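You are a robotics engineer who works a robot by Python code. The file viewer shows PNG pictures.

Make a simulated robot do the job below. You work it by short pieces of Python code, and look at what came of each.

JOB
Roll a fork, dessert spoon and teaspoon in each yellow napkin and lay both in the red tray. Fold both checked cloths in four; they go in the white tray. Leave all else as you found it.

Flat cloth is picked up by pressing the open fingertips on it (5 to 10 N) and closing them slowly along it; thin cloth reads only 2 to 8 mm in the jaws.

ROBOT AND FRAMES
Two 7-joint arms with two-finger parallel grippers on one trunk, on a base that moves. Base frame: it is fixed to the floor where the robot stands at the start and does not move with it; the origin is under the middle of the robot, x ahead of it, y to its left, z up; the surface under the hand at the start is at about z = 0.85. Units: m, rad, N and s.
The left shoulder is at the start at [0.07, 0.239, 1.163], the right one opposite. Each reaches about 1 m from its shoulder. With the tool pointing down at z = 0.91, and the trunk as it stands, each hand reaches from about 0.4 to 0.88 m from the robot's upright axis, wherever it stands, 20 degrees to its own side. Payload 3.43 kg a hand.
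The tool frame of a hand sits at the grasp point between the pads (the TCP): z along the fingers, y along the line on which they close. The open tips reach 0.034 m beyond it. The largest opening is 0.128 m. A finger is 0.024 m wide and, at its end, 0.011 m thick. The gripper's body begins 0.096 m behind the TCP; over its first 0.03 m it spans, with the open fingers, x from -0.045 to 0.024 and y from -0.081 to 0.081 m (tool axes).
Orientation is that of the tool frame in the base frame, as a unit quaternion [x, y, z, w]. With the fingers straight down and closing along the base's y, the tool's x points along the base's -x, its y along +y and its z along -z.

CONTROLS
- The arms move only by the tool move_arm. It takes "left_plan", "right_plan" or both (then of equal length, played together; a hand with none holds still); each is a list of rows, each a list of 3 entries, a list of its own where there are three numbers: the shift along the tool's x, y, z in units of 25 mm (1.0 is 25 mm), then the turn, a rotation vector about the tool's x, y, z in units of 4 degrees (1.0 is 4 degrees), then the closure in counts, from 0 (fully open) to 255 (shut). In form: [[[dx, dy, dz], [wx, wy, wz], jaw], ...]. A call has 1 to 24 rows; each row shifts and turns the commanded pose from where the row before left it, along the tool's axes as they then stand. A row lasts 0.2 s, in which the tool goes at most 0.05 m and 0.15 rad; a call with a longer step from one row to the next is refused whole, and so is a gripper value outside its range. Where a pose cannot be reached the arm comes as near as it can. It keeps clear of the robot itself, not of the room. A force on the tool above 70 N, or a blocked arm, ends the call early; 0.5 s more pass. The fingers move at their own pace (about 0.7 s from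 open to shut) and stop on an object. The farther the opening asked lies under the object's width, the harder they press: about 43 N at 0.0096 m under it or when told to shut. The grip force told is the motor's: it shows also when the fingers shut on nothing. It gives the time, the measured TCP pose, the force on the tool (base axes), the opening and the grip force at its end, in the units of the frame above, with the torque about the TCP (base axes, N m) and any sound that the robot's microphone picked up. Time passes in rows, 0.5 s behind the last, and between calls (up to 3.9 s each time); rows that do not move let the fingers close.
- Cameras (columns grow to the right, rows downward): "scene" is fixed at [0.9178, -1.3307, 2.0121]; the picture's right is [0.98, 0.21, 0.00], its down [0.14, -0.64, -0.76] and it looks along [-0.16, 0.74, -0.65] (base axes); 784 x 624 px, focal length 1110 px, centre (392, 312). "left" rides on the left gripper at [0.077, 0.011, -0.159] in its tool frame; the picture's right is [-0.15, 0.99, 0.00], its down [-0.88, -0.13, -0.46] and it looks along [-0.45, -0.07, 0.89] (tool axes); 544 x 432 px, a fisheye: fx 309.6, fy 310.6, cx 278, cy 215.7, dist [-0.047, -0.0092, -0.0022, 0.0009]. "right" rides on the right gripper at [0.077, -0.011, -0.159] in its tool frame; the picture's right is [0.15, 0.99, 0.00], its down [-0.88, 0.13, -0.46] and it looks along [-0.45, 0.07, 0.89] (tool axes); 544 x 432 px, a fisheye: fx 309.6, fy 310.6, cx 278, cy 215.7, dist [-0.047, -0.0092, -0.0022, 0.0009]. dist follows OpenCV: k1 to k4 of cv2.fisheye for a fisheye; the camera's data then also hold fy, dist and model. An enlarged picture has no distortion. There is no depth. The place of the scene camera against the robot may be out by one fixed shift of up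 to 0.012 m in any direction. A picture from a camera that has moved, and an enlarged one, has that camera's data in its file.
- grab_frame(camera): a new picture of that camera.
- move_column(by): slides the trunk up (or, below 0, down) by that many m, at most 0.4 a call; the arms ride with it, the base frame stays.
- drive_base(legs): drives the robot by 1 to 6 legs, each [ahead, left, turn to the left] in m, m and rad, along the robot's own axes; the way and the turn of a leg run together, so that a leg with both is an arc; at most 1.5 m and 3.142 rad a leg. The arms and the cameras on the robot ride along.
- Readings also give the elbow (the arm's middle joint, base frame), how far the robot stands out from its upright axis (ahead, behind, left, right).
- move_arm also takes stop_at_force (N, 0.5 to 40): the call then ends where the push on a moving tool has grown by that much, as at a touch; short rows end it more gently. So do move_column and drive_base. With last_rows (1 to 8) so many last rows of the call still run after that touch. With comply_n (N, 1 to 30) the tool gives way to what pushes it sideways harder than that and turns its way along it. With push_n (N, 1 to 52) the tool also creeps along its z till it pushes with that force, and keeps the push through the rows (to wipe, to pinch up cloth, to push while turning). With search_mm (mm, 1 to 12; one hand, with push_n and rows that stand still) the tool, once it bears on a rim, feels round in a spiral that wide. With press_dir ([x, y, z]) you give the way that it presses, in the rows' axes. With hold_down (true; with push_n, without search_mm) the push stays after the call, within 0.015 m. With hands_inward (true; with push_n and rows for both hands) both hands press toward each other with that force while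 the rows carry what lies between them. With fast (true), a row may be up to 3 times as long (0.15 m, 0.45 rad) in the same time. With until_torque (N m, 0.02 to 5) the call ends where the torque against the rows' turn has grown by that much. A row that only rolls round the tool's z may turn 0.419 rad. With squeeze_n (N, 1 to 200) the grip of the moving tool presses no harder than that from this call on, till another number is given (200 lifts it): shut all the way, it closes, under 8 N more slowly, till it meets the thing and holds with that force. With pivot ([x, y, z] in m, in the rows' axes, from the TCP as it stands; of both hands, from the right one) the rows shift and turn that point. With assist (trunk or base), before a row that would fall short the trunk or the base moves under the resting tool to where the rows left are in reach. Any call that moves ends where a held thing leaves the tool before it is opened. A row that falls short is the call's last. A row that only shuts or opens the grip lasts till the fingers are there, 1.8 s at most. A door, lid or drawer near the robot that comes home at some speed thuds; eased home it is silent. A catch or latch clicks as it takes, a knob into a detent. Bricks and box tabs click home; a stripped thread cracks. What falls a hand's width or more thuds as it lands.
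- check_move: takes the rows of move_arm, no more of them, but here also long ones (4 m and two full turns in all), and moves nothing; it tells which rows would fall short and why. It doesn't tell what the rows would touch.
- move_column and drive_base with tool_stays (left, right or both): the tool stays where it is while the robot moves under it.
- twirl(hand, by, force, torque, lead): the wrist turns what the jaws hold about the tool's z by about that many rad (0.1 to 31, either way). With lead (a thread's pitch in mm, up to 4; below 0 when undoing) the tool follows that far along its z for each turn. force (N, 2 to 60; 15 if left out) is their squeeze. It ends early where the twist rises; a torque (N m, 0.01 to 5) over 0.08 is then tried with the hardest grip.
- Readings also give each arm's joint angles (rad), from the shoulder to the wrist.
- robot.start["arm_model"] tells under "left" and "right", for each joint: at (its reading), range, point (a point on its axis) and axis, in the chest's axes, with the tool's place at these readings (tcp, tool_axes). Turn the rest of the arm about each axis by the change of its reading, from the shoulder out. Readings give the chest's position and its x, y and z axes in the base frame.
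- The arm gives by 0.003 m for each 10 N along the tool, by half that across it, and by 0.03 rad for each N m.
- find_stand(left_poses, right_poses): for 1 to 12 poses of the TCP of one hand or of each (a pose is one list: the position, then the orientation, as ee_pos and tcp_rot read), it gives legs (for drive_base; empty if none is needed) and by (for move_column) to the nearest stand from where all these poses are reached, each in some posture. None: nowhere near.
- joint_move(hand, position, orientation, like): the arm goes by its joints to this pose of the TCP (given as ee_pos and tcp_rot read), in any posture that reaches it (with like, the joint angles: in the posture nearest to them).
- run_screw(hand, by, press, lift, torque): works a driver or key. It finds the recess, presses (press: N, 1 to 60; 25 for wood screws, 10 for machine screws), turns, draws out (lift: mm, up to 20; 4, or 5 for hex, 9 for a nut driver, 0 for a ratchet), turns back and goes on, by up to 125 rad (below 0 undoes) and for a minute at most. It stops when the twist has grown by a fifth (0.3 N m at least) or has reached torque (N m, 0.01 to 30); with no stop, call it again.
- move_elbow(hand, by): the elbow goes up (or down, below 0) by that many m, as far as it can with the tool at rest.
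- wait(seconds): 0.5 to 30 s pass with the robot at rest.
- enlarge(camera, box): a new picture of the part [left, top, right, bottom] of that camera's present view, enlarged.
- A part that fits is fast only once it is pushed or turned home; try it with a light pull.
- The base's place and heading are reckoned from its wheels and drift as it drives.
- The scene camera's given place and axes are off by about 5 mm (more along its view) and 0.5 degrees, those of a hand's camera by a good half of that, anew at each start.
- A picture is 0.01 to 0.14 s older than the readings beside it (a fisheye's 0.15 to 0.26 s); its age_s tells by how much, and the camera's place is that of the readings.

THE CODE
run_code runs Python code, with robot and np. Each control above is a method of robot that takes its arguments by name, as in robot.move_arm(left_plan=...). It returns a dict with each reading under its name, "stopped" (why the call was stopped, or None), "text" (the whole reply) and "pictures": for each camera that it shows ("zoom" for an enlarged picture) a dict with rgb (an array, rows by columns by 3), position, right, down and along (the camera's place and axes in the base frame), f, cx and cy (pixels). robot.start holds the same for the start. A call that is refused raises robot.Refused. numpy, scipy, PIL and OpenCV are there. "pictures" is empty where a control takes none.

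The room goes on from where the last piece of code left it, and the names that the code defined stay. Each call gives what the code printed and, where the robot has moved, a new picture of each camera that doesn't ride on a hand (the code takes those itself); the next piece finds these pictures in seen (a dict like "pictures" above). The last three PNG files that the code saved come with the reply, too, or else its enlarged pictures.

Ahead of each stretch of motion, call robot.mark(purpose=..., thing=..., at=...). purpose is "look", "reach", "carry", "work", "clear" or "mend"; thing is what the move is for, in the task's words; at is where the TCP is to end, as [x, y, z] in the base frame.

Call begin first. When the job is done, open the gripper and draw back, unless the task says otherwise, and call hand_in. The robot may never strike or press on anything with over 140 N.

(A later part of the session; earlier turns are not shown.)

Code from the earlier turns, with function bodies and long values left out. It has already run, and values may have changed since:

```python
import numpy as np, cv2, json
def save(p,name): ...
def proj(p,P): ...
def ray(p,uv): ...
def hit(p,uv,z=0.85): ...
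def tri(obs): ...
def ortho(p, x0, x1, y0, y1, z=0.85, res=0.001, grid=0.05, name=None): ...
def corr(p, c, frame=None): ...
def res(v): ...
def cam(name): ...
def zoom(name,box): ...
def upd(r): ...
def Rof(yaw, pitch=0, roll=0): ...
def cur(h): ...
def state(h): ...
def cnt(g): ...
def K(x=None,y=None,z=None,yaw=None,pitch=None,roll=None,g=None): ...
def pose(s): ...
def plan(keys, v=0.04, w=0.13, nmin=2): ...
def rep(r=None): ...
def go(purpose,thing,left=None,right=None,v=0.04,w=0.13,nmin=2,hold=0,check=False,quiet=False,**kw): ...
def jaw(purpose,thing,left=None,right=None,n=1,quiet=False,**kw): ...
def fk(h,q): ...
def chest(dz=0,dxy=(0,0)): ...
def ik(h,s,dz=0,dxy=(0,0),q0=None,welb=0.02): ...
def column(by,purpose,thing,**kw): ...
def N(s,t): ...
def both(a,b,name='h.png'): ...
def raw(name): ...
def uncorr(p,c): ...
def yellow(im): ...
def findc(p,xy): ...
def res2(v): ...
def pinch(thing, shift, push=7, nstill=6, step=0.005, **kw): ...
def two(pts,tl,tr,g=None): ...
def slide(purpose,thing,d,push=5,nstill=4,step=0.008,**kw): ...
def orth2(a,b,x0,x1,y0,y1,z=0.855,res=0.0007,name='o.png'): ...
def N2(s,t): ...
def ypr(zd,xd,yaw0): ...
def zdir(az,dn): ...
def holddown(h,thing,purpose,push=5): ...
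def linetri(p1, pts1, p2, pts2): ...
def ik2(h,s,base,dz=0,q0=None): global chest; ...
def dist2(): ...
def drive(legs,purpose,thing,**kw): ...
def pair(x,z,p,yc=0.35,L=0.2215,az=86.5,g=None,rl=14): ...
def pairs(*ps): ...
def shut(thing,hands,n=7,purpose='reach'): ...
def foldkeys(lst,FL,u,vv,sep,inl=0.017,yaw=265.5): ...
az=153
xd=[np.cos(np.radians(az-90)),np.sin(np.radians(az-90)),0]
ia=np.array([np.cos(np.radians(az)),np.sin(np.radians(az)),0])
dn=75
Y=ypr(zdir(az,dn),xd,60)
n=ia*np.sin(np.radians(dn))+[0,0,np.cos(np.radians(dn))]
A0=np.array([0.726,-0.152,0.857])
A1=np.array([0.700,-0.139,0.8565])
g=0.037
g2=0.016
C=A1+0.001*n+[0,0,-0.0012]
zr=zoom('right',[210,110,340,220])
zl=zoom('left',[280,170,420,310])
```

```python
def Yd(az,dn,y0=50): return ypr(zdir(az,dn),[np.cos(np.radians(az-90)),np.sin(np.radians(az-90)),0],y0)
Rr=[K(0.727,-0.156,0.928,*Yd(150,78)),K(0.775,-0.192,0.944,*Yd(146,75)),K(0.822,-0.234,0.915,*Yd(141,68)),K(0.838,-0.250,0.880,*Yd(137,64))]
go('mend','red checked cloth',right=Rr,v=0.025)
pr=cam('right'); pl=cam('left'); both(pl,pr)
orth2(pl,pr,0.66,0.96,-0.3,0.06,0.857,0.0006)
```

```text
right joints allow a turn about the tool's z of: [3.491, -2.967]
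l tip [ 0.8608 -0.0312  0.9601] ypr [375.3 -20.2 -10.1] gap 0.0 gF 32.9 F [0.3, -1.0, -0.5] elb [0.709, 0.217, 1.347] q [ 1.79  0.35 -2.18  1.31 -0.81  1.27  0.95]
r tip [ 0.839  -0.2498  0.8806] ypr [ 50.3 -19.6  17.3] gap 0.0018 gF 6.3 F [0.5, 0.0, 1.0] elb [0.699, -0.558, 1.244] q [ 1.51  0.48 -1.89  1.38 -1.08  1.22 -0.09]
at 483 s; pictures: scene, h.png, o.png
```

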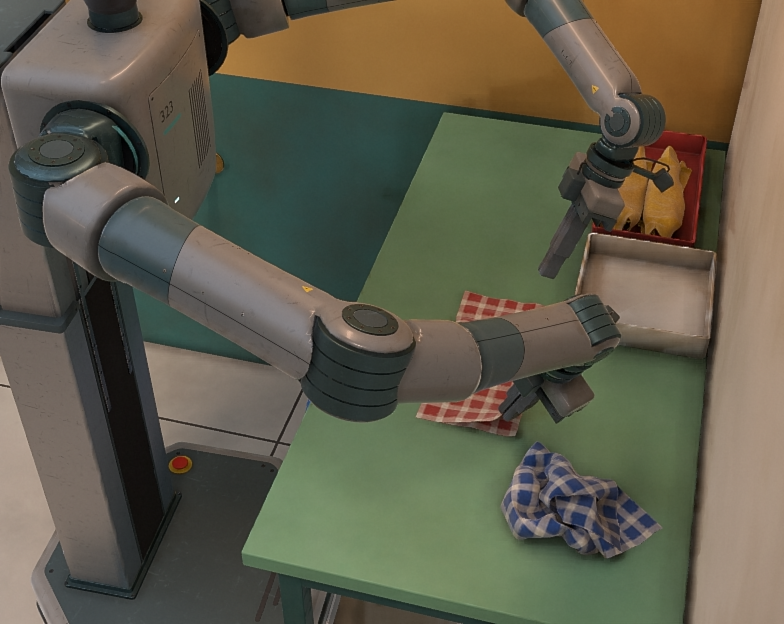

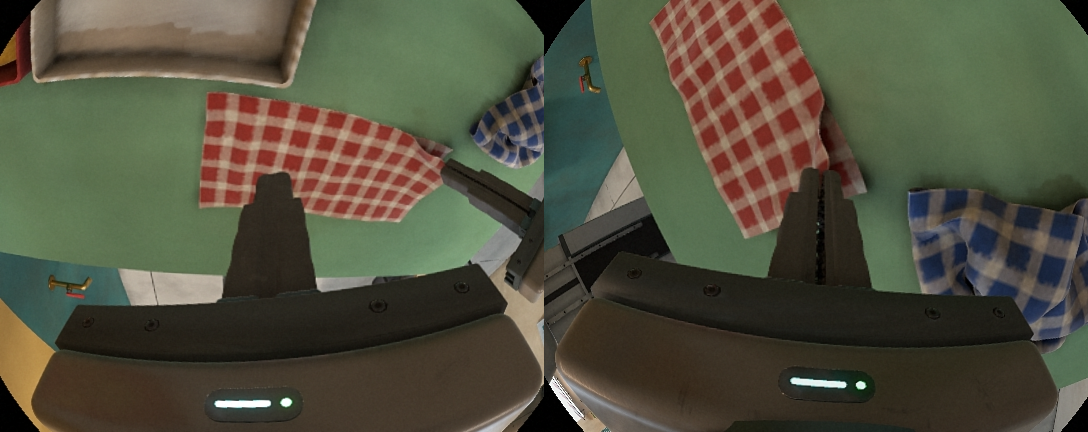

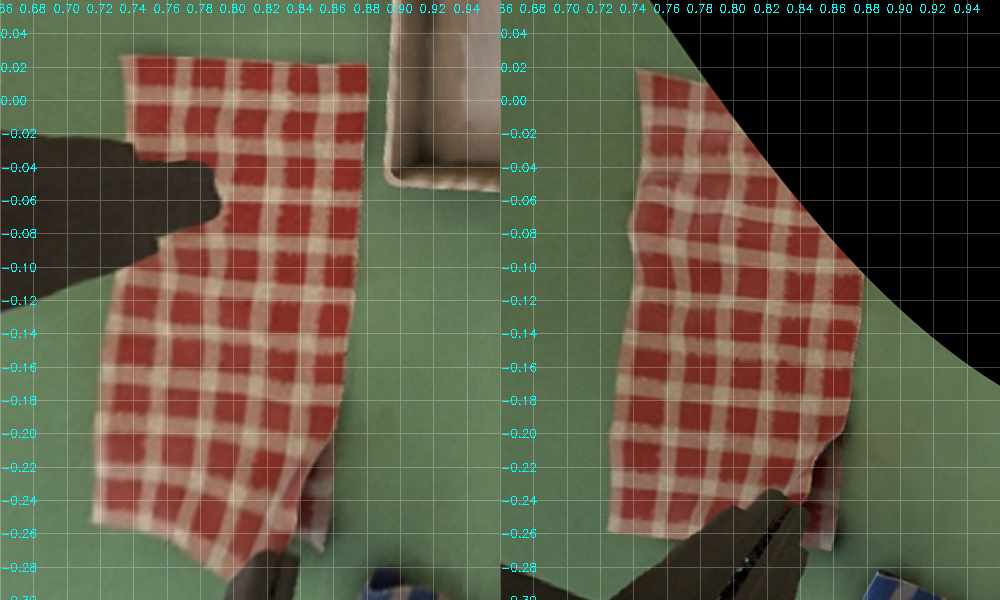

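```python
go('mend','red checked cloth',right=[K(0.844,-0.257,0.861)],v=0.01,quiet=True,hold=2)
go('clear','red checked cloth',right=[K(0.843,-0.256,0.864,g=0.012)],nmin=3,quiet=True)
Rr=[K(0.858,-0.272,0.885,g=0.016),K(0.83,-0.24,0.94,35,-8,10,0.024),K(0.745,-0.135,0.945,0,12,0,0.030)]
L=[K(0.865,-0.032,0.965,372,-18,-9,0.01),K(0.875,-0.045,0.97,367,-14,-6,0.02),K(0.868,-0.112,0.945,357,-7,-2,0.030)]
go('reach','red checked cloth',left=L,right=Rr,check=True,v=0.03)
go('reach','red checked cloth',left=L,right=Rr,v=0.03)
pr=cam('right'); pl=cam('left'); both(pl,pr)
orth2(pl,pr,0.66,0.96,-0.3,0.06,0.856,0.0006)
```

```text
11 rows; every row is in reach
left joints allow a turn about the tool's z of: [4.014, -2.269] | right joints allow a turn about the tool's z of: [1.047, -4.887]
l tip [ 0.8673 -0.1098  0.9446] ypr [356.9  -6.7  -1.9] gap 0.029 gF 0.2 F [0.1, -0.1, 0.2] elb [0.721, 0.146, 1.3691] q [ 1.83  0.18 -2.2   1.44 -1.06  1.09  0.95]
r tip [ 0.745  -0.134   0.9451] ypr [ 0.  12.1 -0.1] gap 0.0307 gF 0.1 F [0.9, -0.5, 0.7] elb [0.719, -0.417, 1.393] q [ 1.88  0.14 -2.11  2.05 -1.74  1.06  1.94]
at 488 s; pictures: scene, h.png, o.png
```

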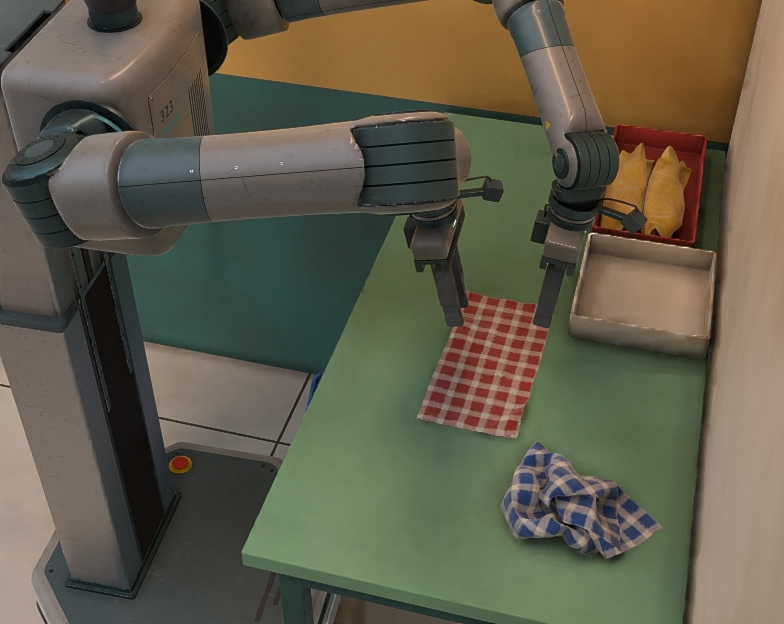

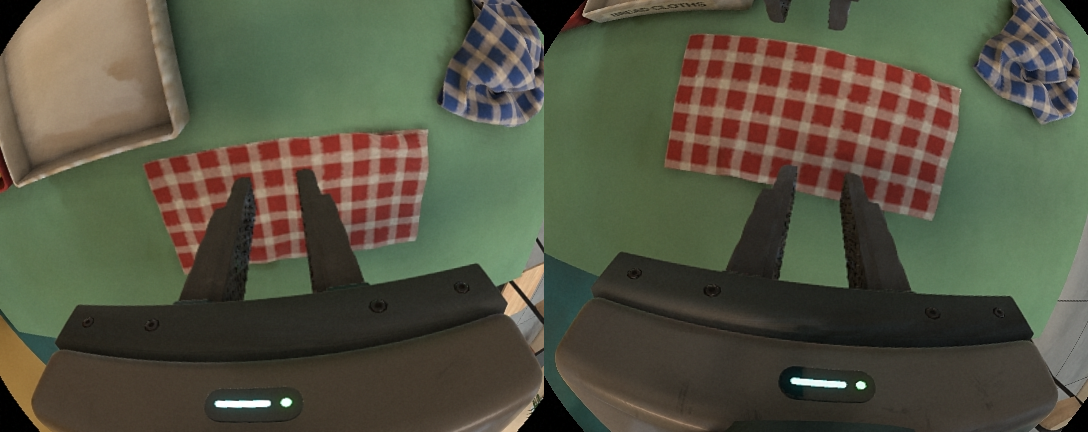

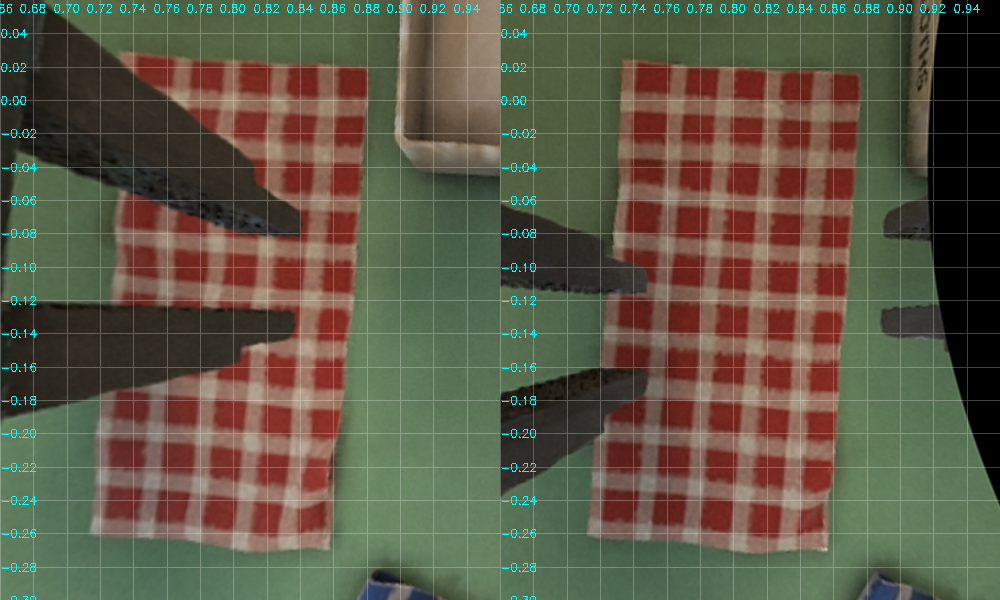

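```python
Rr=[K(0.739,-0.120,0.89,-4,11,0,0.036),K(0.7385,-0.1185,0.859,-4,10,0,0.036)]
L=[K(0.860,-0.123,0.89,356,-5,0,0.036),K(0.8585,-0.1245,0.859,356,-5,0,0.036)]
go('reach','red checked cloth',left=L,right=Rr,check=True,v=0.025)
go('reach','red checked cloth',left=L,right=Rr,v=0.025)
pr=cam('right'); pl=cam('left')
orth2(pl,pr,0.68,0.92,-0.22,-0.02,0.855,0.0005)
```

```text
5 rows; every row is in reach
left joints allow a turn about the tool's z of: [4.014, -2.094] | right joints allow a turn about the tool's z of: [1.047, -5.236]
l tip [ 0.8586 -0.1252  0.8592] ypr [ 3.56e+02 -5.30e+00 -2.00e-01] gap 0.035 gF 0.0 F [0.1, 0.0, 0.5] elb [0.732, 0.121, 1.313] q [ 1.7   0.12 -2.22  1.4  -1.2   1.01  1.02]
r tip [ 0.7388 -0.1192  0.8589] ypr [-4.1 10.1 -0.1] gap 0.0363 gF 0.2 F [0.4, 0.0, 0.8] elb [0.734, -0.389, 1.324] q [ 1.72  0.07 -2.19  1.95 -1.86  1.02  2.05]
at 489 s; pictures: scene, o.png
```

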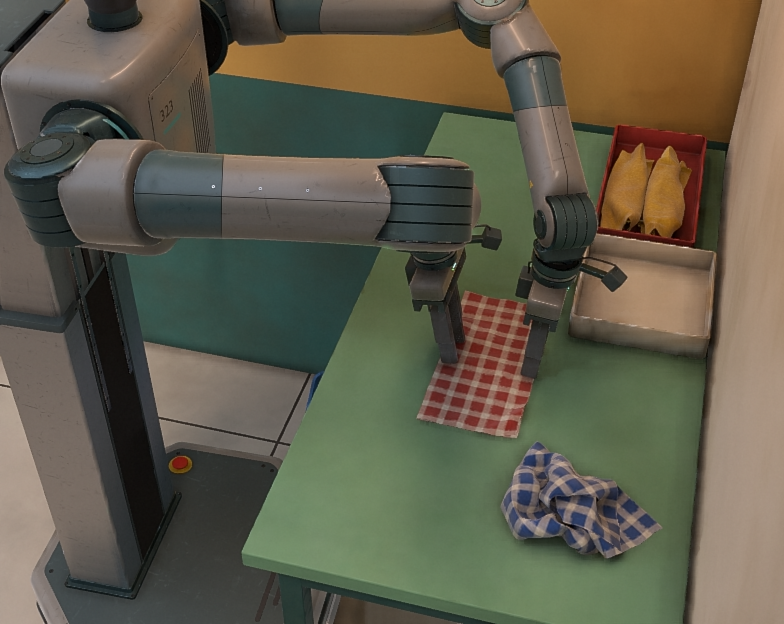

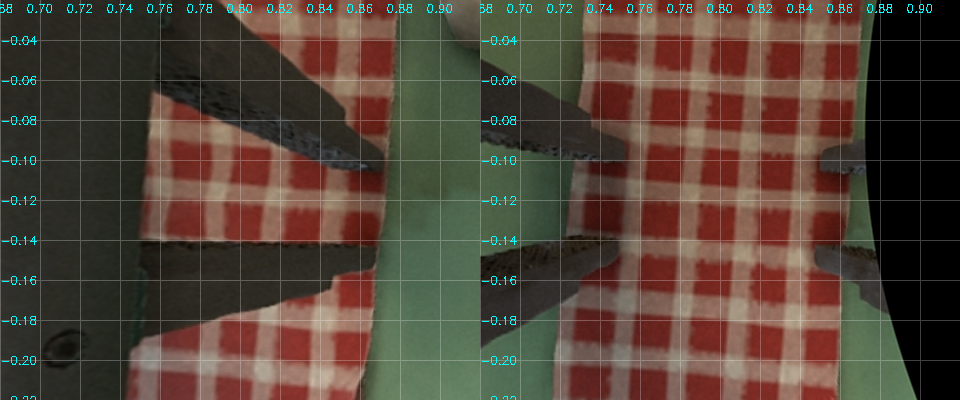

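```python
pinch('red checked cloth',{'left':(0,0),'right':(0,0)},push=7,nstill=7,step=0.004)
pr=cam('right'); pl=cam('left'); both(pl,pr,'z1.png')
sl=state('left'); sr=state('right')
go('work','red checked cloth',left=[K(0.8585,-0.1245,0.895,356,-5,0)],right=[K(0.7385,-0.1185,0.895,-4,10,0)],v=0.012)
pr=cam('right'); pl=cam('left'); both(pl,pr)
```

```text
left joints allow a turn about the tool's z of: [4.014, -2.094] | right joints allow a turn about the tool's z of: [1.571, -5.236]
l tip [ 0.8581 -0.1247  0.8522] ypr [ 3.561e+02 -4.900e+00 -2.000e-01] gap 0.002 gF 43.0 F [-1.0, 0.7, 7.2] elb [0.732, 0.12, 1.308] q [ 1.69  0.12 -2.23  1.4  -1.21  1.    1.03]
r tip [ 0.7398 -0.1188  0.8534] ypr [-3.8 10.1  0.1] gap 0.0063 gF 15.2 F [1.5, -1.2, 7.4] elb [0.734, -0.391, 1.317] q [ 1.7   0.08 -2.18  1.94 -1.87  1.02  2.04]
left joints allow a turn about the tool's z of: [4.014, -2.094] | right joints allow a turn about the tool's z of: [1.047, -5.061]
l tip [ 0.8576 -0.125   0.8924] ypr [ 3.56e+02 -5.40e+00  2.00e-01] gap 0.0018 gF 43.4 F [-2.0, -0.1, -0.2] elb [0.729, 0.126, 1.334] q [ 1.75  0.14 -2.2   1.43 -1.18  1.06  1.03]
r tip [ 0.739  -0.1184  0.8927] ypr [-4.4 10.1  0.1] gap 0.0018 gF 43.3 F [2.4, -0.4, 0.4] elb [0.731, -0.399, 1.3451] q [ 1.77  0.1  -2.13  1.98 -1.8   1.05  2.02]
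at 509 s; pictures: scene, z1.png, h.png
```

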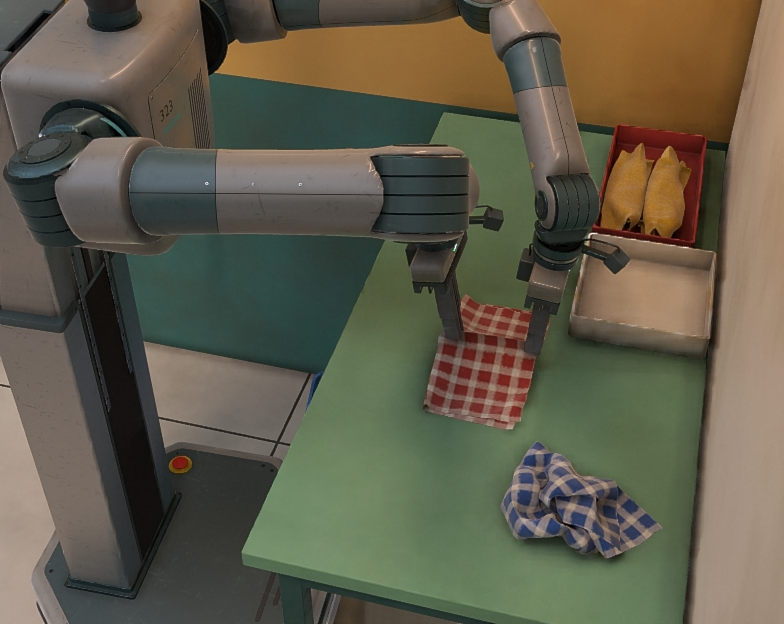

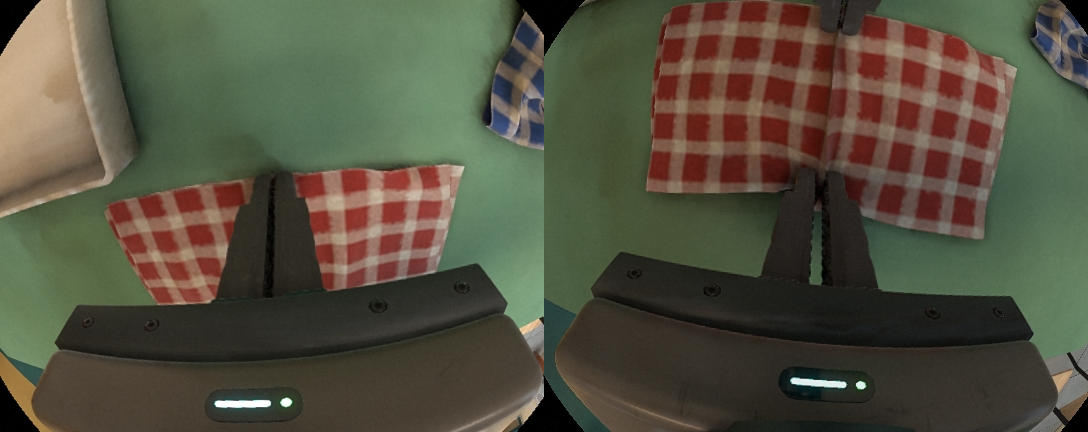

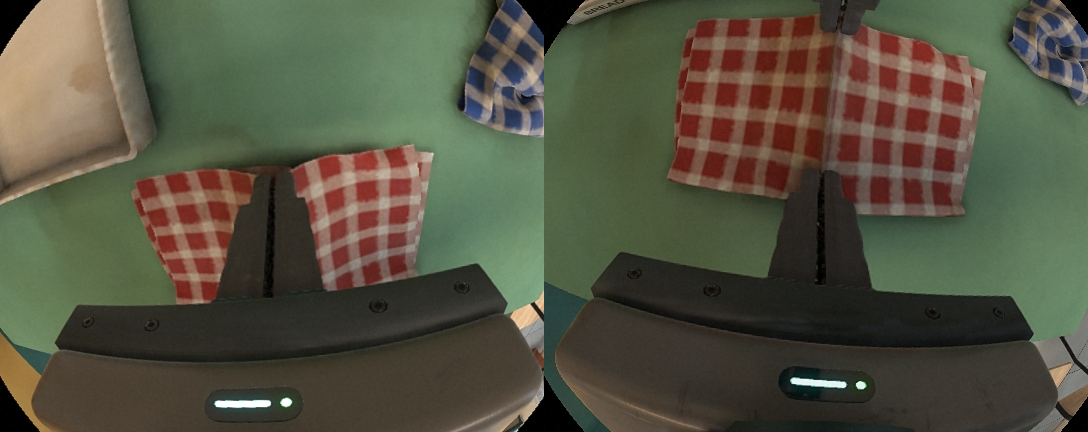

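```python
zl=zoom('left',[190,120,350,240]); zr=zoom('right',[220,120,340,240]); both(zl,zr,'z2.png')
zs=zoom('scene',[405,290,565,440]); save(zs,'z1.png')
```

```text
at 509 s; pictures: z2.png, z1.png
```

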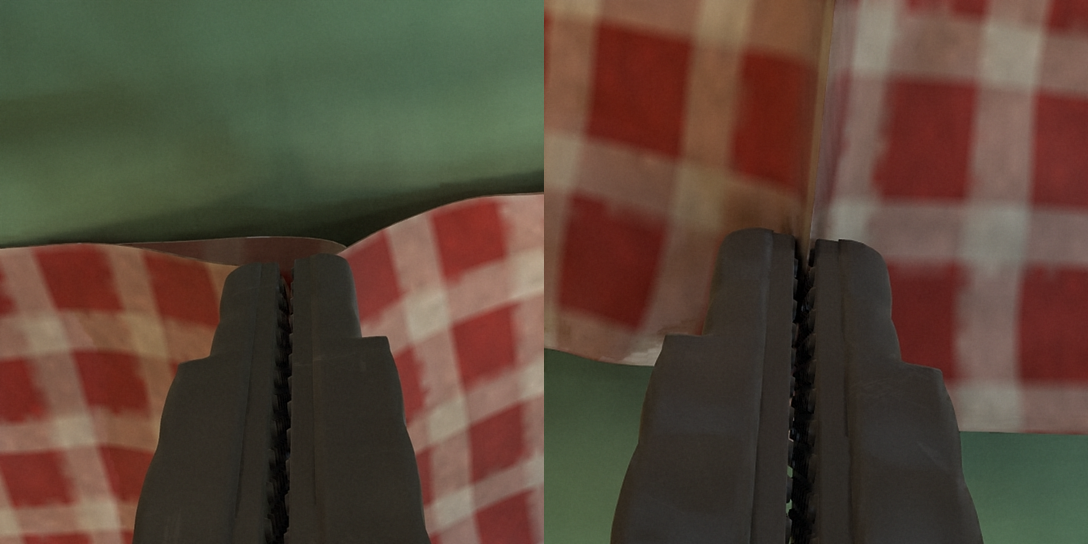

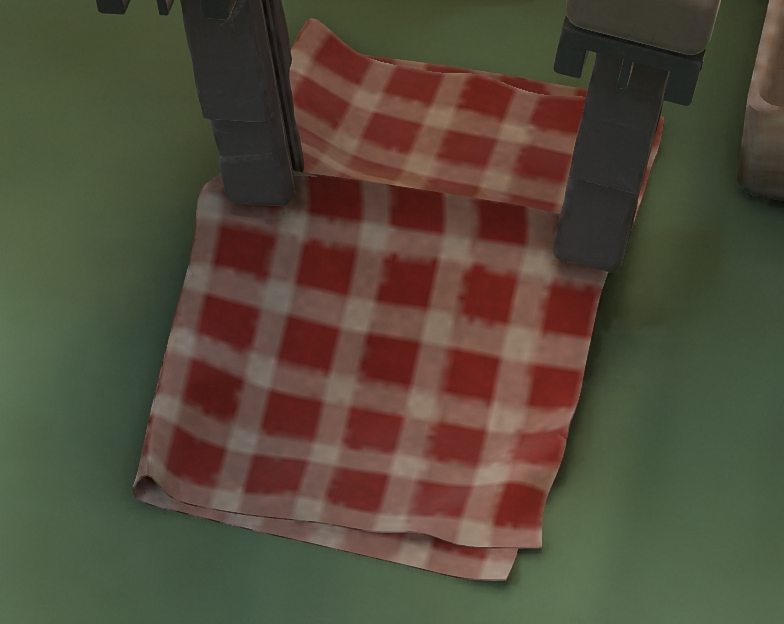

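```python
def pairK(cx,cy,z,phi,beta,half=0.0592,thr=10,thl=5,g=None,dzl=0):
    ph=np.radians(phi); e=np.array([np.cos(ph),np.sin(ph),0]); f=np.array([np.sin(ph),-np.cos(ph),0]); b=np.radians(beta)
    d=np.array([0,0,-np.cos(b)])+f*np.sin(b); c=np.array([cx,cy,z])
    zl_=d*np.cos(np.radians(thl))-e*np.sin(np.radians(thl)); zr_=d*np.cos(np.radians(thr))+e*np.sin(np.radians(thr))
    return K(*(c+half*e+[0,0,dzl]),*ypr(zl_,e,360+phi),g),K(*(c-half*e),*ypr(zr_,e,phi),g)
def pairgo(purpose,thing,lst,**kw):
    ks=[pairK(*a) if not isinstance(a,dict) else pairK(**a) for a in lst]
    return go(purpose,thing,left=[k[0] for k in ks],right=[k[1] for k in ks],**kw)
lst=[(0.7985,-0.1215,0.95,-3,0),(0.80,-0.118,1.0,2,0),(0.815,-0.10,1.035,25,0)]
pairgo('work','red checked cloth',lst,check=True,v=0.025)
pairgo('work','red checked cloth',lst,v=0.025,hold=1)
pr=cam('right'); pl=cam('left'); both(pl,pr)
zs=zoom('scene',[430,230,590,390]); save(zs,'z1.png')
```

```text
9 rows; every row is in reach
left joints allow a turn about the tool's z of: [4.538, -1.745] | right joints allow a turn about the tool's z of: [1.745, -4.189]
l tip [ 0.8684 -0.0741  1.035 ] ypr [384.6  -4.6  -2.4] gap 0.0018 gF 43.0 F [-0.6, -0.7, 0.0] elb [0.693, 0.185, 1.435] q [ 2.    0.28 -2.19  1.53 -1.    1.14  1.4 ]
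r tip [ 0.7621 -0.1254  1.0348] ypr [24.5  8.9  3.9] gap 0.0018 gF 43.0 F [0.7, 0.0, 0.6] elb [0.7021, -0.458, 1.43] q [ 1.97  0.24 -1.96  2.   -1.5   1.11  1.28]
at 512 s; pictures: scene, h.png, z1.png
```

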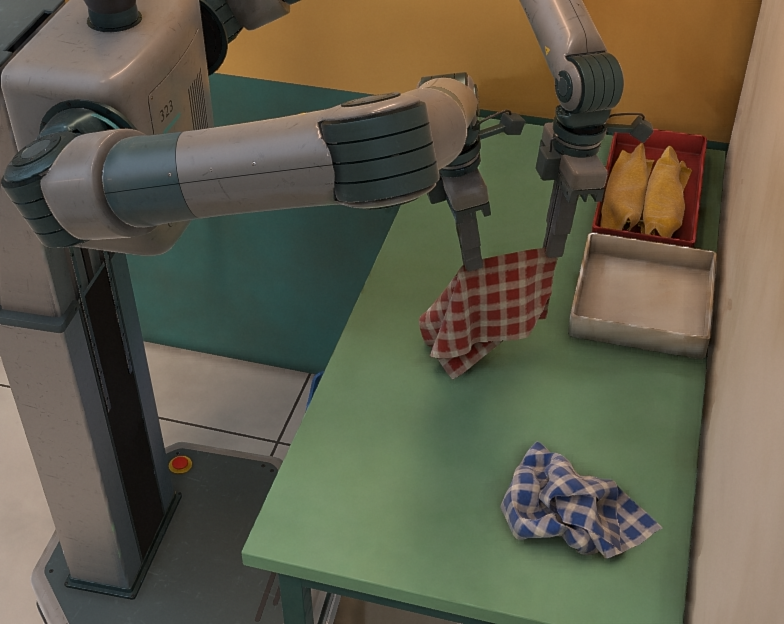

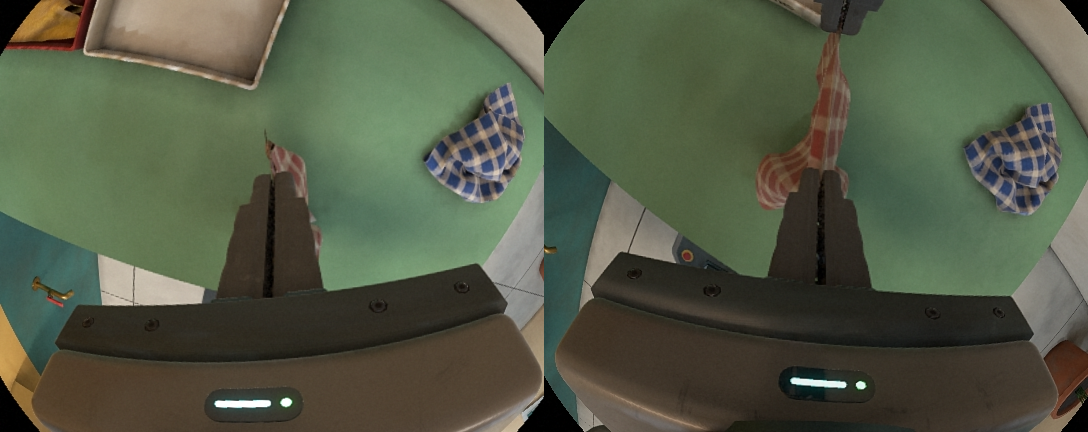

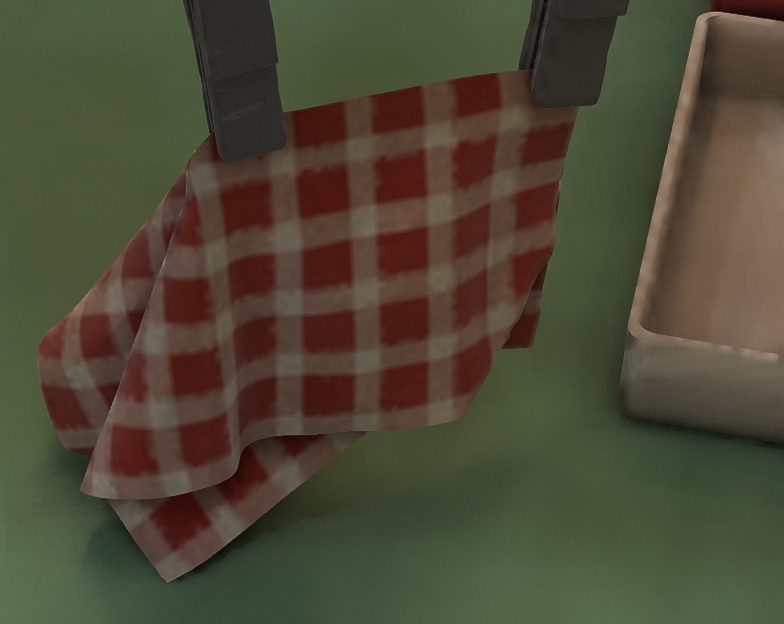

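```python
go('mend','red checked cloth',right=[K(g=0.02)],nmin=2,quiet=True)
Rr=[K(0.745,-0.14,1.075,30,10,8,0.03),K(0.75,-0.23,1.11,60,8,35,0.034),K(0.79,-0.29,1.13,90,0,70,0.034)]
L=[K(0.868,-0.07,1.06,378,-3,-2),K(0.84,-0.06,1.16,325,0,0),K(0.80,-0.07,1.25,270,0,0)]
go('mend','red checked cloth',left=L,right=Rr,check=True)
go('mend','red checked cloth',left=L,right=Rr,hold=3)
pr=cam('right'); pl=cam('left'); both(pl,pr)
```

```text
17 rows; every row is in reach
left joints allow a turn about the tool's z of: [2.793, -3.84] | right joints allow a turn about the tool's z of: [5.061, -2.094]
l tip [ 0.7993 -0.0712  1.2493] ypr [2.703e+02 2.000e-01 2.000e-01] gap 0.002 gF 43.1 F [0.0, -0.1, 0.1] elb [0.646, 0.233, 1.497] q [ 2.15  0.41 -1.75  1.66 -1.04  1.6  -0.36]
r tip [ 0.7887 -0.2894  1.1292] ypr [89.9  0.2 70.1] gap 0.0335 gF 0.0 F [-0.2, -1.2, 1.8] elb [0.522, -0.756, 1.23] q [ 1.32  1.11 -1.39  1.9  -0.59  0.84 -1.25]
at 519 s; pictures: scene, h.png
```

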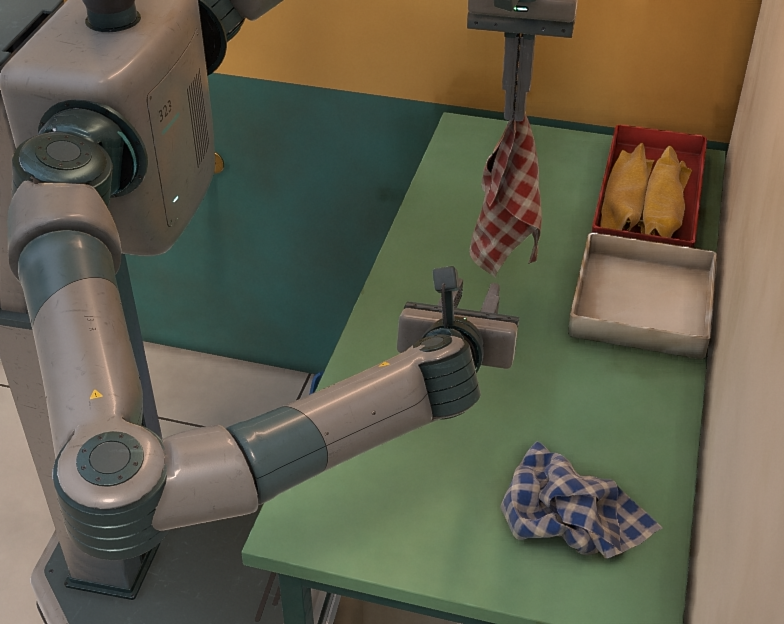

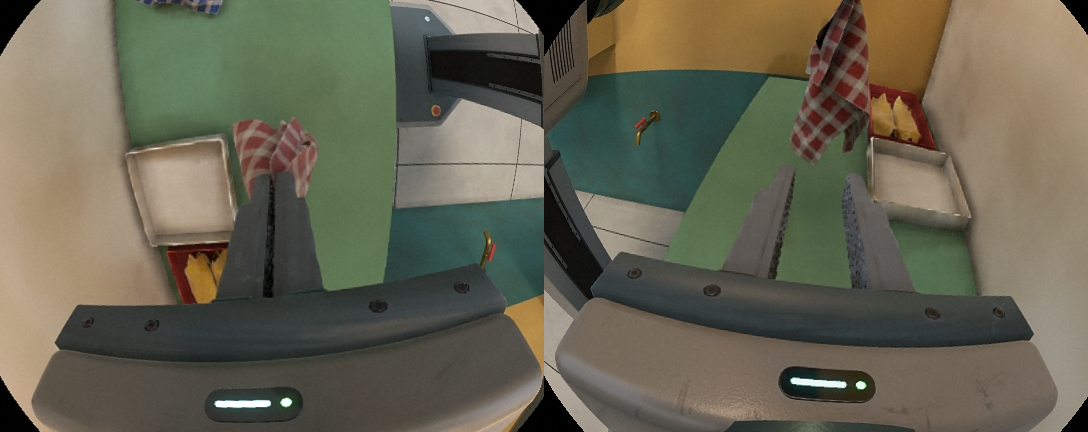

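```python
zs=zoom('scene',[420,110,600,290]); save(zs,'z1.png')
zr=zoom('right',[220,0,360,175]); save(zr,'z2.png')
zl=zoom('left',[220,100,335,215]); save(zl,'z3.png')
```

```text
at 519 s; pictures: z1.png, z2.png, z3.png
```

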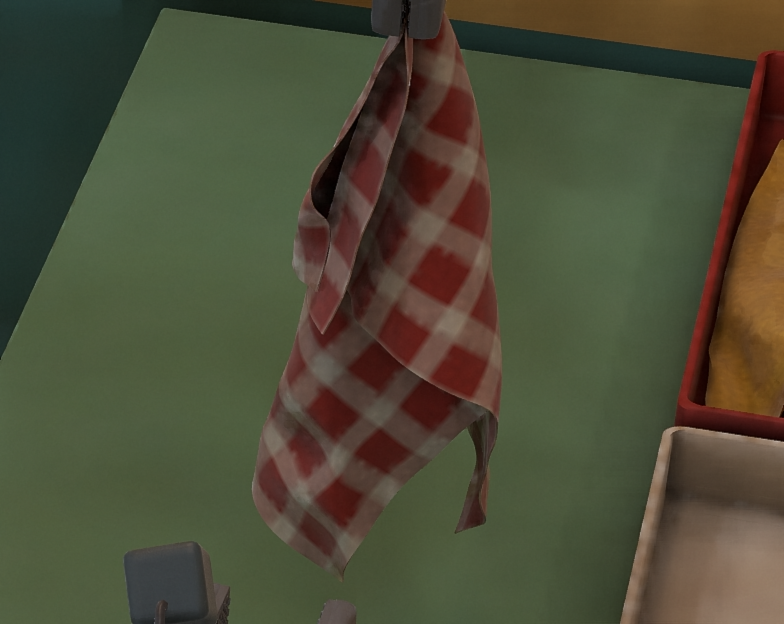

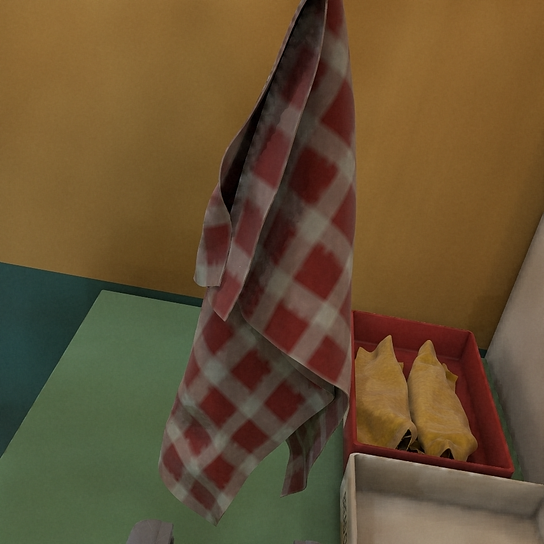

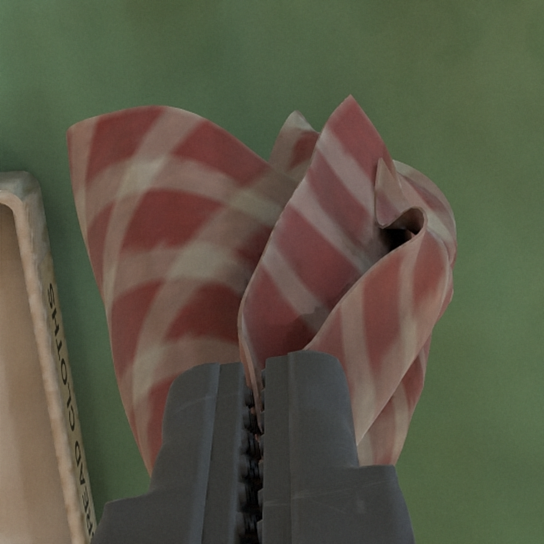

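```python
print('TL',tri([(zs,(323,333)),(zr,(224,321)),(zl,(350,95))]))
print('C0',tri([(zs,(317,291)),(zr,(219,286)),(zl,(380,158))]))
print('C0 bend',tri([(zs,(328,222)),(zr,(231,222)),(zl,(377,222))]))
print('C0 loop',tri([(zs,(311,190)),(zr,(220,178)),(zl,(424,215))]))
print('C0 side',tri([(zs,(294,262)),(zr,(195,281)),(zl,(450,245))]))
print('BL/BR',tri([(zs,(342,580)),(zr,(214,525))]),tri([(zs,(456,532)),(zr,(281,496))]))
def curve3(p1,pts1,p2,pts2,t0,t1):
    out=[]; P2=np.array(pts2,float)
    for u_ in pts1:
        o,d=ray(p1,u_); best=None
        for t in np.arange(t0,t1,0.0005):
            X=o+d*t; q=proj(p2,X)
            dd=min(np.linalg.norm(q-(A_+np.clip((q-A_)@(B_-A_)/((B_-A_)@(B_-A_)),0,1)*(B_-A_))) for A_,B_ in zip(P2[:-1],P2[1:]))
            if best is None or dd<best[0]: best=(dd,X)
        out.append(np.r_[best[1],best[0]])
    return np.round(out,4)
print('TL edge',curve3(zr,[(224,321),(240,290),(262,230),(285,165),(310,90)],zl,[(350,95),(325,125),(305,175),(275,225),(245,290),(238,320),(245,365)],0.28,0.45))
print('TL side',curve3(zs,[(323,333),(316,322),(309,312)],zl,[(350,95),(372,128),(395,165),(420,200)],1.4,1.6))
```

```text
TL (array([ 0.77919148, -0.09614896,  1.11761716]), [np.float64(0.0008056012931884632), np.float64(0.0005923201352399195), np.float64(0.0006781902022922162)])
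C0 (array([ 0.77449337, -0.08355088,  1.1286716 ]), [np.float64(0.0008697901165646249), np.float64(0.0007138735923690297), np.float64(0.0007587590909225372)])
C0 bend (array([ 0.77686061, -0.076079  ,  1.15590041]), [np.float64(0.0002166468535047766), np.float64(4.8694146042427864e-05), np.float64(0.00017777878915930942)])
C0 loop (array([ 0.76931881, -0.08086687,  1.17371773]), [np.float64(0.0007315642098171001), np.float64(0.0006040608762601391), np.float64(0.0008751628883821628)])
C0 side (array([ 0.76104184, -0.05903081,  1.12176361]), [np.float64(0.0016681966292892262), np.float64(0.0013698270631903116), np.float64(0.0019002367445945863)])
BL/BR (array([ 0.79011488, -0.05242057,  0.95786164]), [np.float64(0.0005796334369093702), np.float64(0.0005796334369093702)]) (array([ 0.83525535, -0.02605124,  0.97101738]), [np.float64(0.0006199398669737354), np.float64(0.0006199398669734457)])
TL edge [[ 0.7794 -0.0953  1.1179  0.0203]
 [ 0.7851 -0.0931  1.1327  0.4703]
 [ 0.7915 -0.0872  1.1581  0.3274]
 [ 0.7972 -0.0856  1.1843  0.2461]
 [ 0.8026 -0.0823  1.2109  0.0613]]
TL side [[ 0.7796 -0.0959  1.1166  4.8356]
 [ 0.7761 -0.0914  1.1183  0.0312]
 [ 0.7722 -0.0834  1.1171  0.0085]]
at 519 s; pictures: none, as the robot has not moved
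```

```python
az=116; dn=12; zd=zdir(az,dn); Y=ypr(zd,[0,0,1],90); print(Y)
T=np.array([0.7695,-0.0675,1.138])
Rr=[K(*(T-0.12*zd+[0,0,-0.008]),*Y,0.028),K(*(T-0.05*zd),*Y,0.028)]
go('mend','red checked cloth',right=Rr,check=True)
go('mend','red checked cloth',right=Rr,v=0.03)
zr=zoom('right',[200,70,360,230]); zl=zoom('left',[220,70,365,215]); both(zl,zr)
```

```text
[np.float64(156.91231449224372), np.float64(-64.1322701120113), np.float64(61.54038736601326)]
16 rows; every row is in reach
right joints allow a turn about the tool's z of: [5.236, -1.92]
l tip [ 0.7994 -0.0708  1.2495] ypr [2.703e+02 2.000e-01 2.000e-01] gap 0.002 gF 43.2 F [-0.3, -0.3, -0.1] elb [0.646, 0.233, 1.497] q [ 2.15  0.41 -1.74  1.66 -1.04  1.6  -0.36]
r tip [ 0.7913 -0.1109  1.1483] ypr [156.5 -63.8  61.5] gap 0.0274 gF 0.0 F [-0.3, -1.0, 1.8] elb [0.673, -0.597, 1.199] q [ 1.34  0.59 -1.39  1.53 -0.45  1.12 -1.41]
at 524 s; pictures: scene, h.png
```

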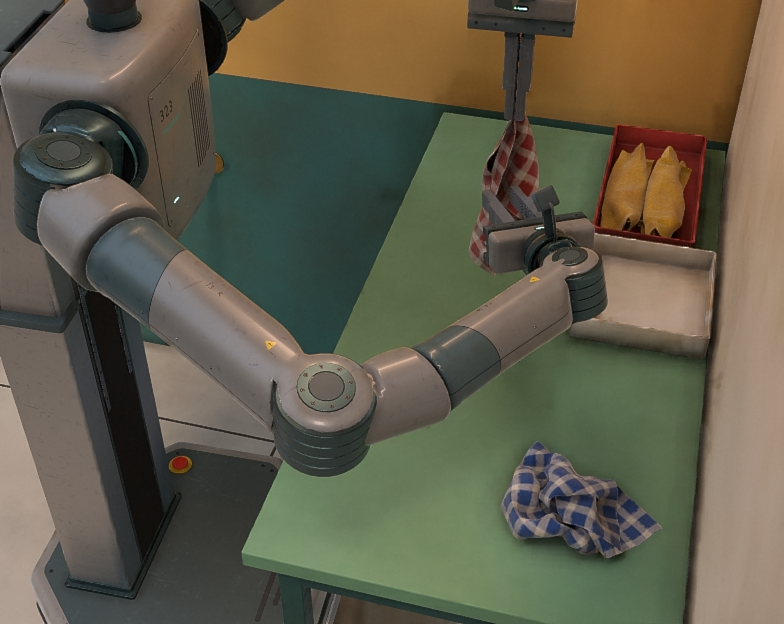

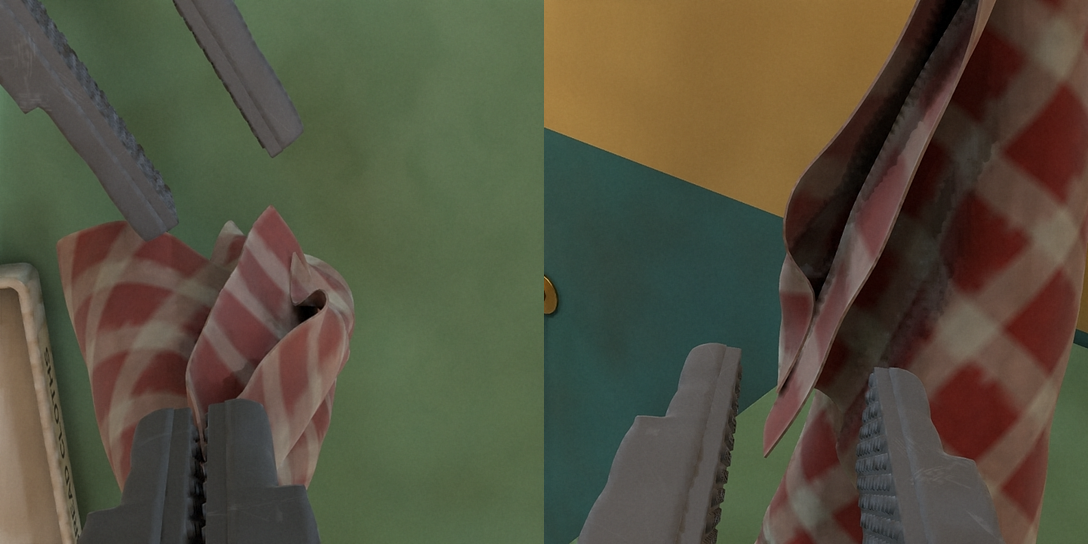

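```python
go('mend','red checked cloth',right=[K(*(T+[-0.001,-0.0005,0]))],v=0.015,quiet=True)
zr=zoom('right',[200,90,360,250]); zl=zoom('left',[220,70,365,215]); both(zl,zr)
```

```text
at 525 s; pictures: scene, h.png
```

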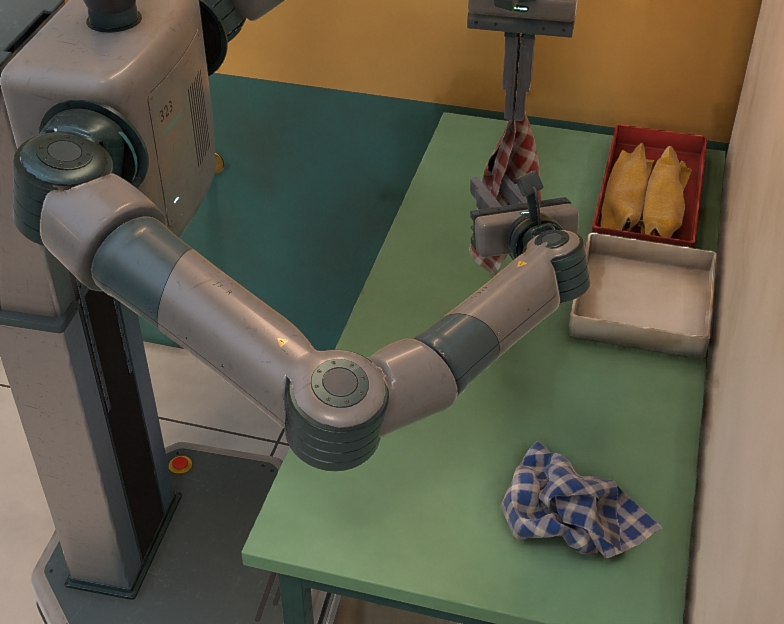

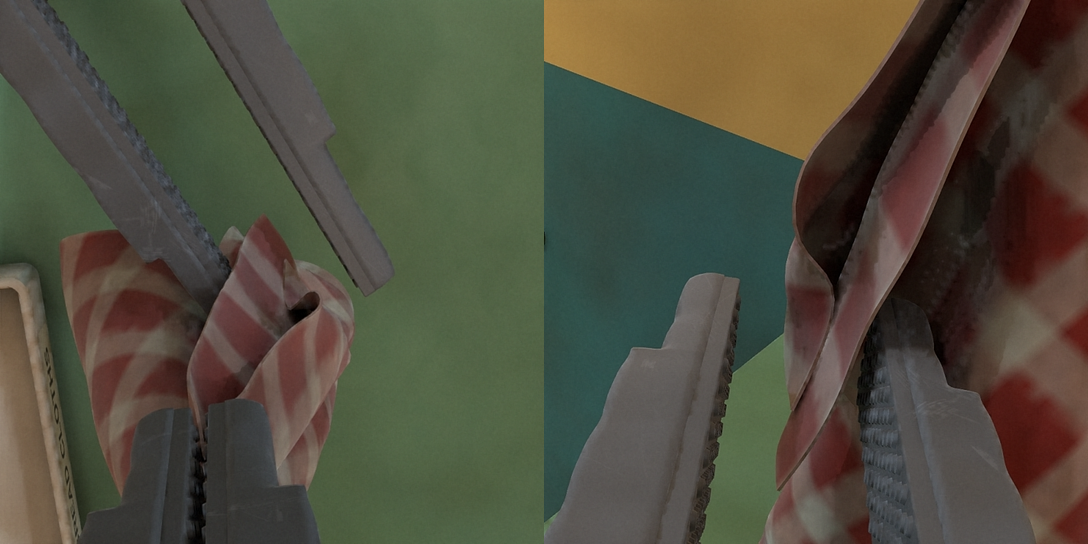

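```python
shut('red checked cloth',['right'],n=3,purpose='mend')
Rr=[K(0.785,-0.095,1.155,*ypr(zdir(106,35),[0,0,1],120)),K(0.81,-0.115,1.17,*ypr(zdir(97,58),[0,0,1],100)),K(0.83,-0.12,1.175,90,0,12)]
L=[K(0.80,-0.046,1.253,270,0,-18),K(0.814,-0.023,1.23,270,0,-37),K(0.83,-0.010,1.195,270,0,-55)]
print(np.round([r[3:6] for r in Rr],1))
go('work','red checked cloth',left=L,right=Rr,check=True)
go('work','red checked cloth',left=L,right=Rr,v=0.03,w=0.12,hold=2)
pr=cam('right'); pl=cam('left'); both(pl,pr)
```

```text
right joints allow a turn about the tool's z of: [5.236, -1.92]
l tip [ 0.7994 -0.0707  1.2494] ypr [2.703e+02 2.000e-01 2.000e-01] gap 0.002 gF 42.4 F [-0.6, 0.0, -0.2] elb [0.646, 0.233, 1.497] q [ 2.15  0.41 -1.74  1.66 -1.04  1.6  -0.36]
r tip [ 0.7689 -0.0689  1.1384] ypr [156.8 -63.8  61.5] gap 0.0021 gF 42.8 F [-1.2, -0.4, 2.2] elb [0.68, -0.579, 1.189] q [ 1.32  0.54 -1.4   1.6  -0.5   1.01 -1.38]
[[116.6 -21.5  51.9]
 [ 98.2  -4.4  31.7]
 [ 90.    0.   12. ]]
17 rows; every row is in reach
left joints allow a turn about the tool's z of: [2.269, -4.538] | right joints allow a turn about the tool's z of: [3.84, -2.793]
l tip [ 0.8307 -0.0101  1.1948] ypr [ 2.701e+02 -1.000e-01 -5.520e+01] gap 0.002 gF 43.3 F [0.4, -5.5, -0.6] elb [0.571, 0.428, 1.304] q [ 1.66  0.97 -1.5   1.77 -0.77  1.03 -0.92]
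r tip [ 0.83   -0.1187  1.1749] ypr [90.1 -0.  12. ] gap 0.0021 gF 43.5 F [-0.2, 3.2, 1.1] elb [0.669, -0.472, 1.492] q [ 2.13  0.27 -1.95  1.6  -0.94  1.18 -0.43]
at 533 s; pictures: scene, h.png
```

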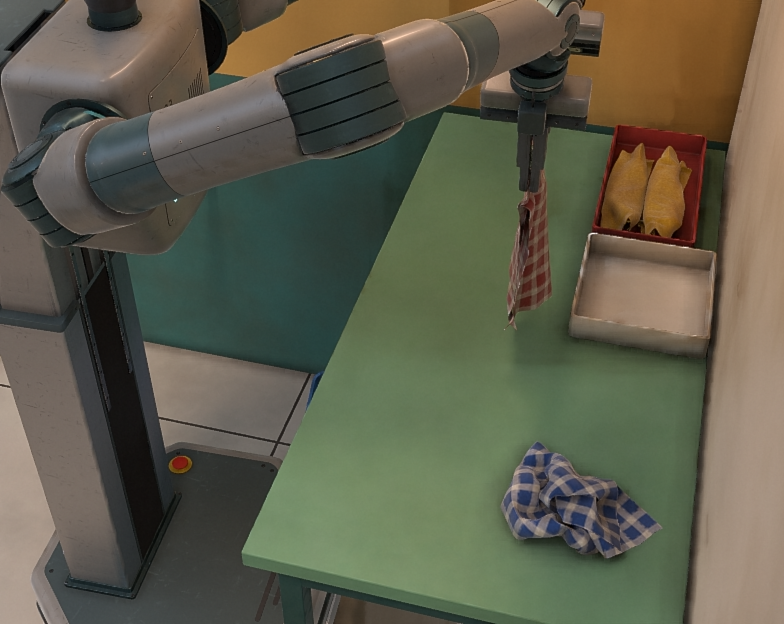

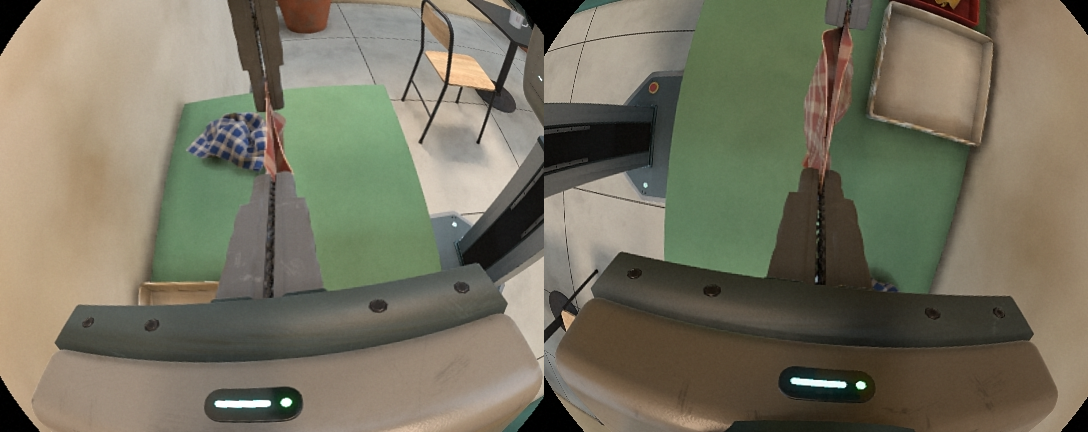

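```python
zs=zoom('scene',[450,160,630,340]); save(zs,'z1.png')
zr=zoom('right',[200,10,360,190]); save(zr,'z2.png')
ps=cam('scene')
tr=[(895-544,2),(995-544,38),(981-544,146),(867-544,120)]; tsn=[(590,235),(717,252),(709,338),(571,317)]
for a,b in zip(tr,tsn): print(np.round(hit(pr,a,0.894),4),np.round(hit(ps,b,0.894),4))
```

```text
[0.9261 0.1736 0.894 ] [0.9211 0.1667 0.894 ]
[1.1294 0.1711 0.894 ] [1.1269 0.1621 0.894 ]
[ 1.1178 -0.0491  0.894 ] [ 1.1134 -0.0527  0.894 ]
[ 0.9046 -0.0492  0.894 ] [ 0.9085 -0.0466  0.894 ]
at 533 s; pictures: z1.png, z2.png
```

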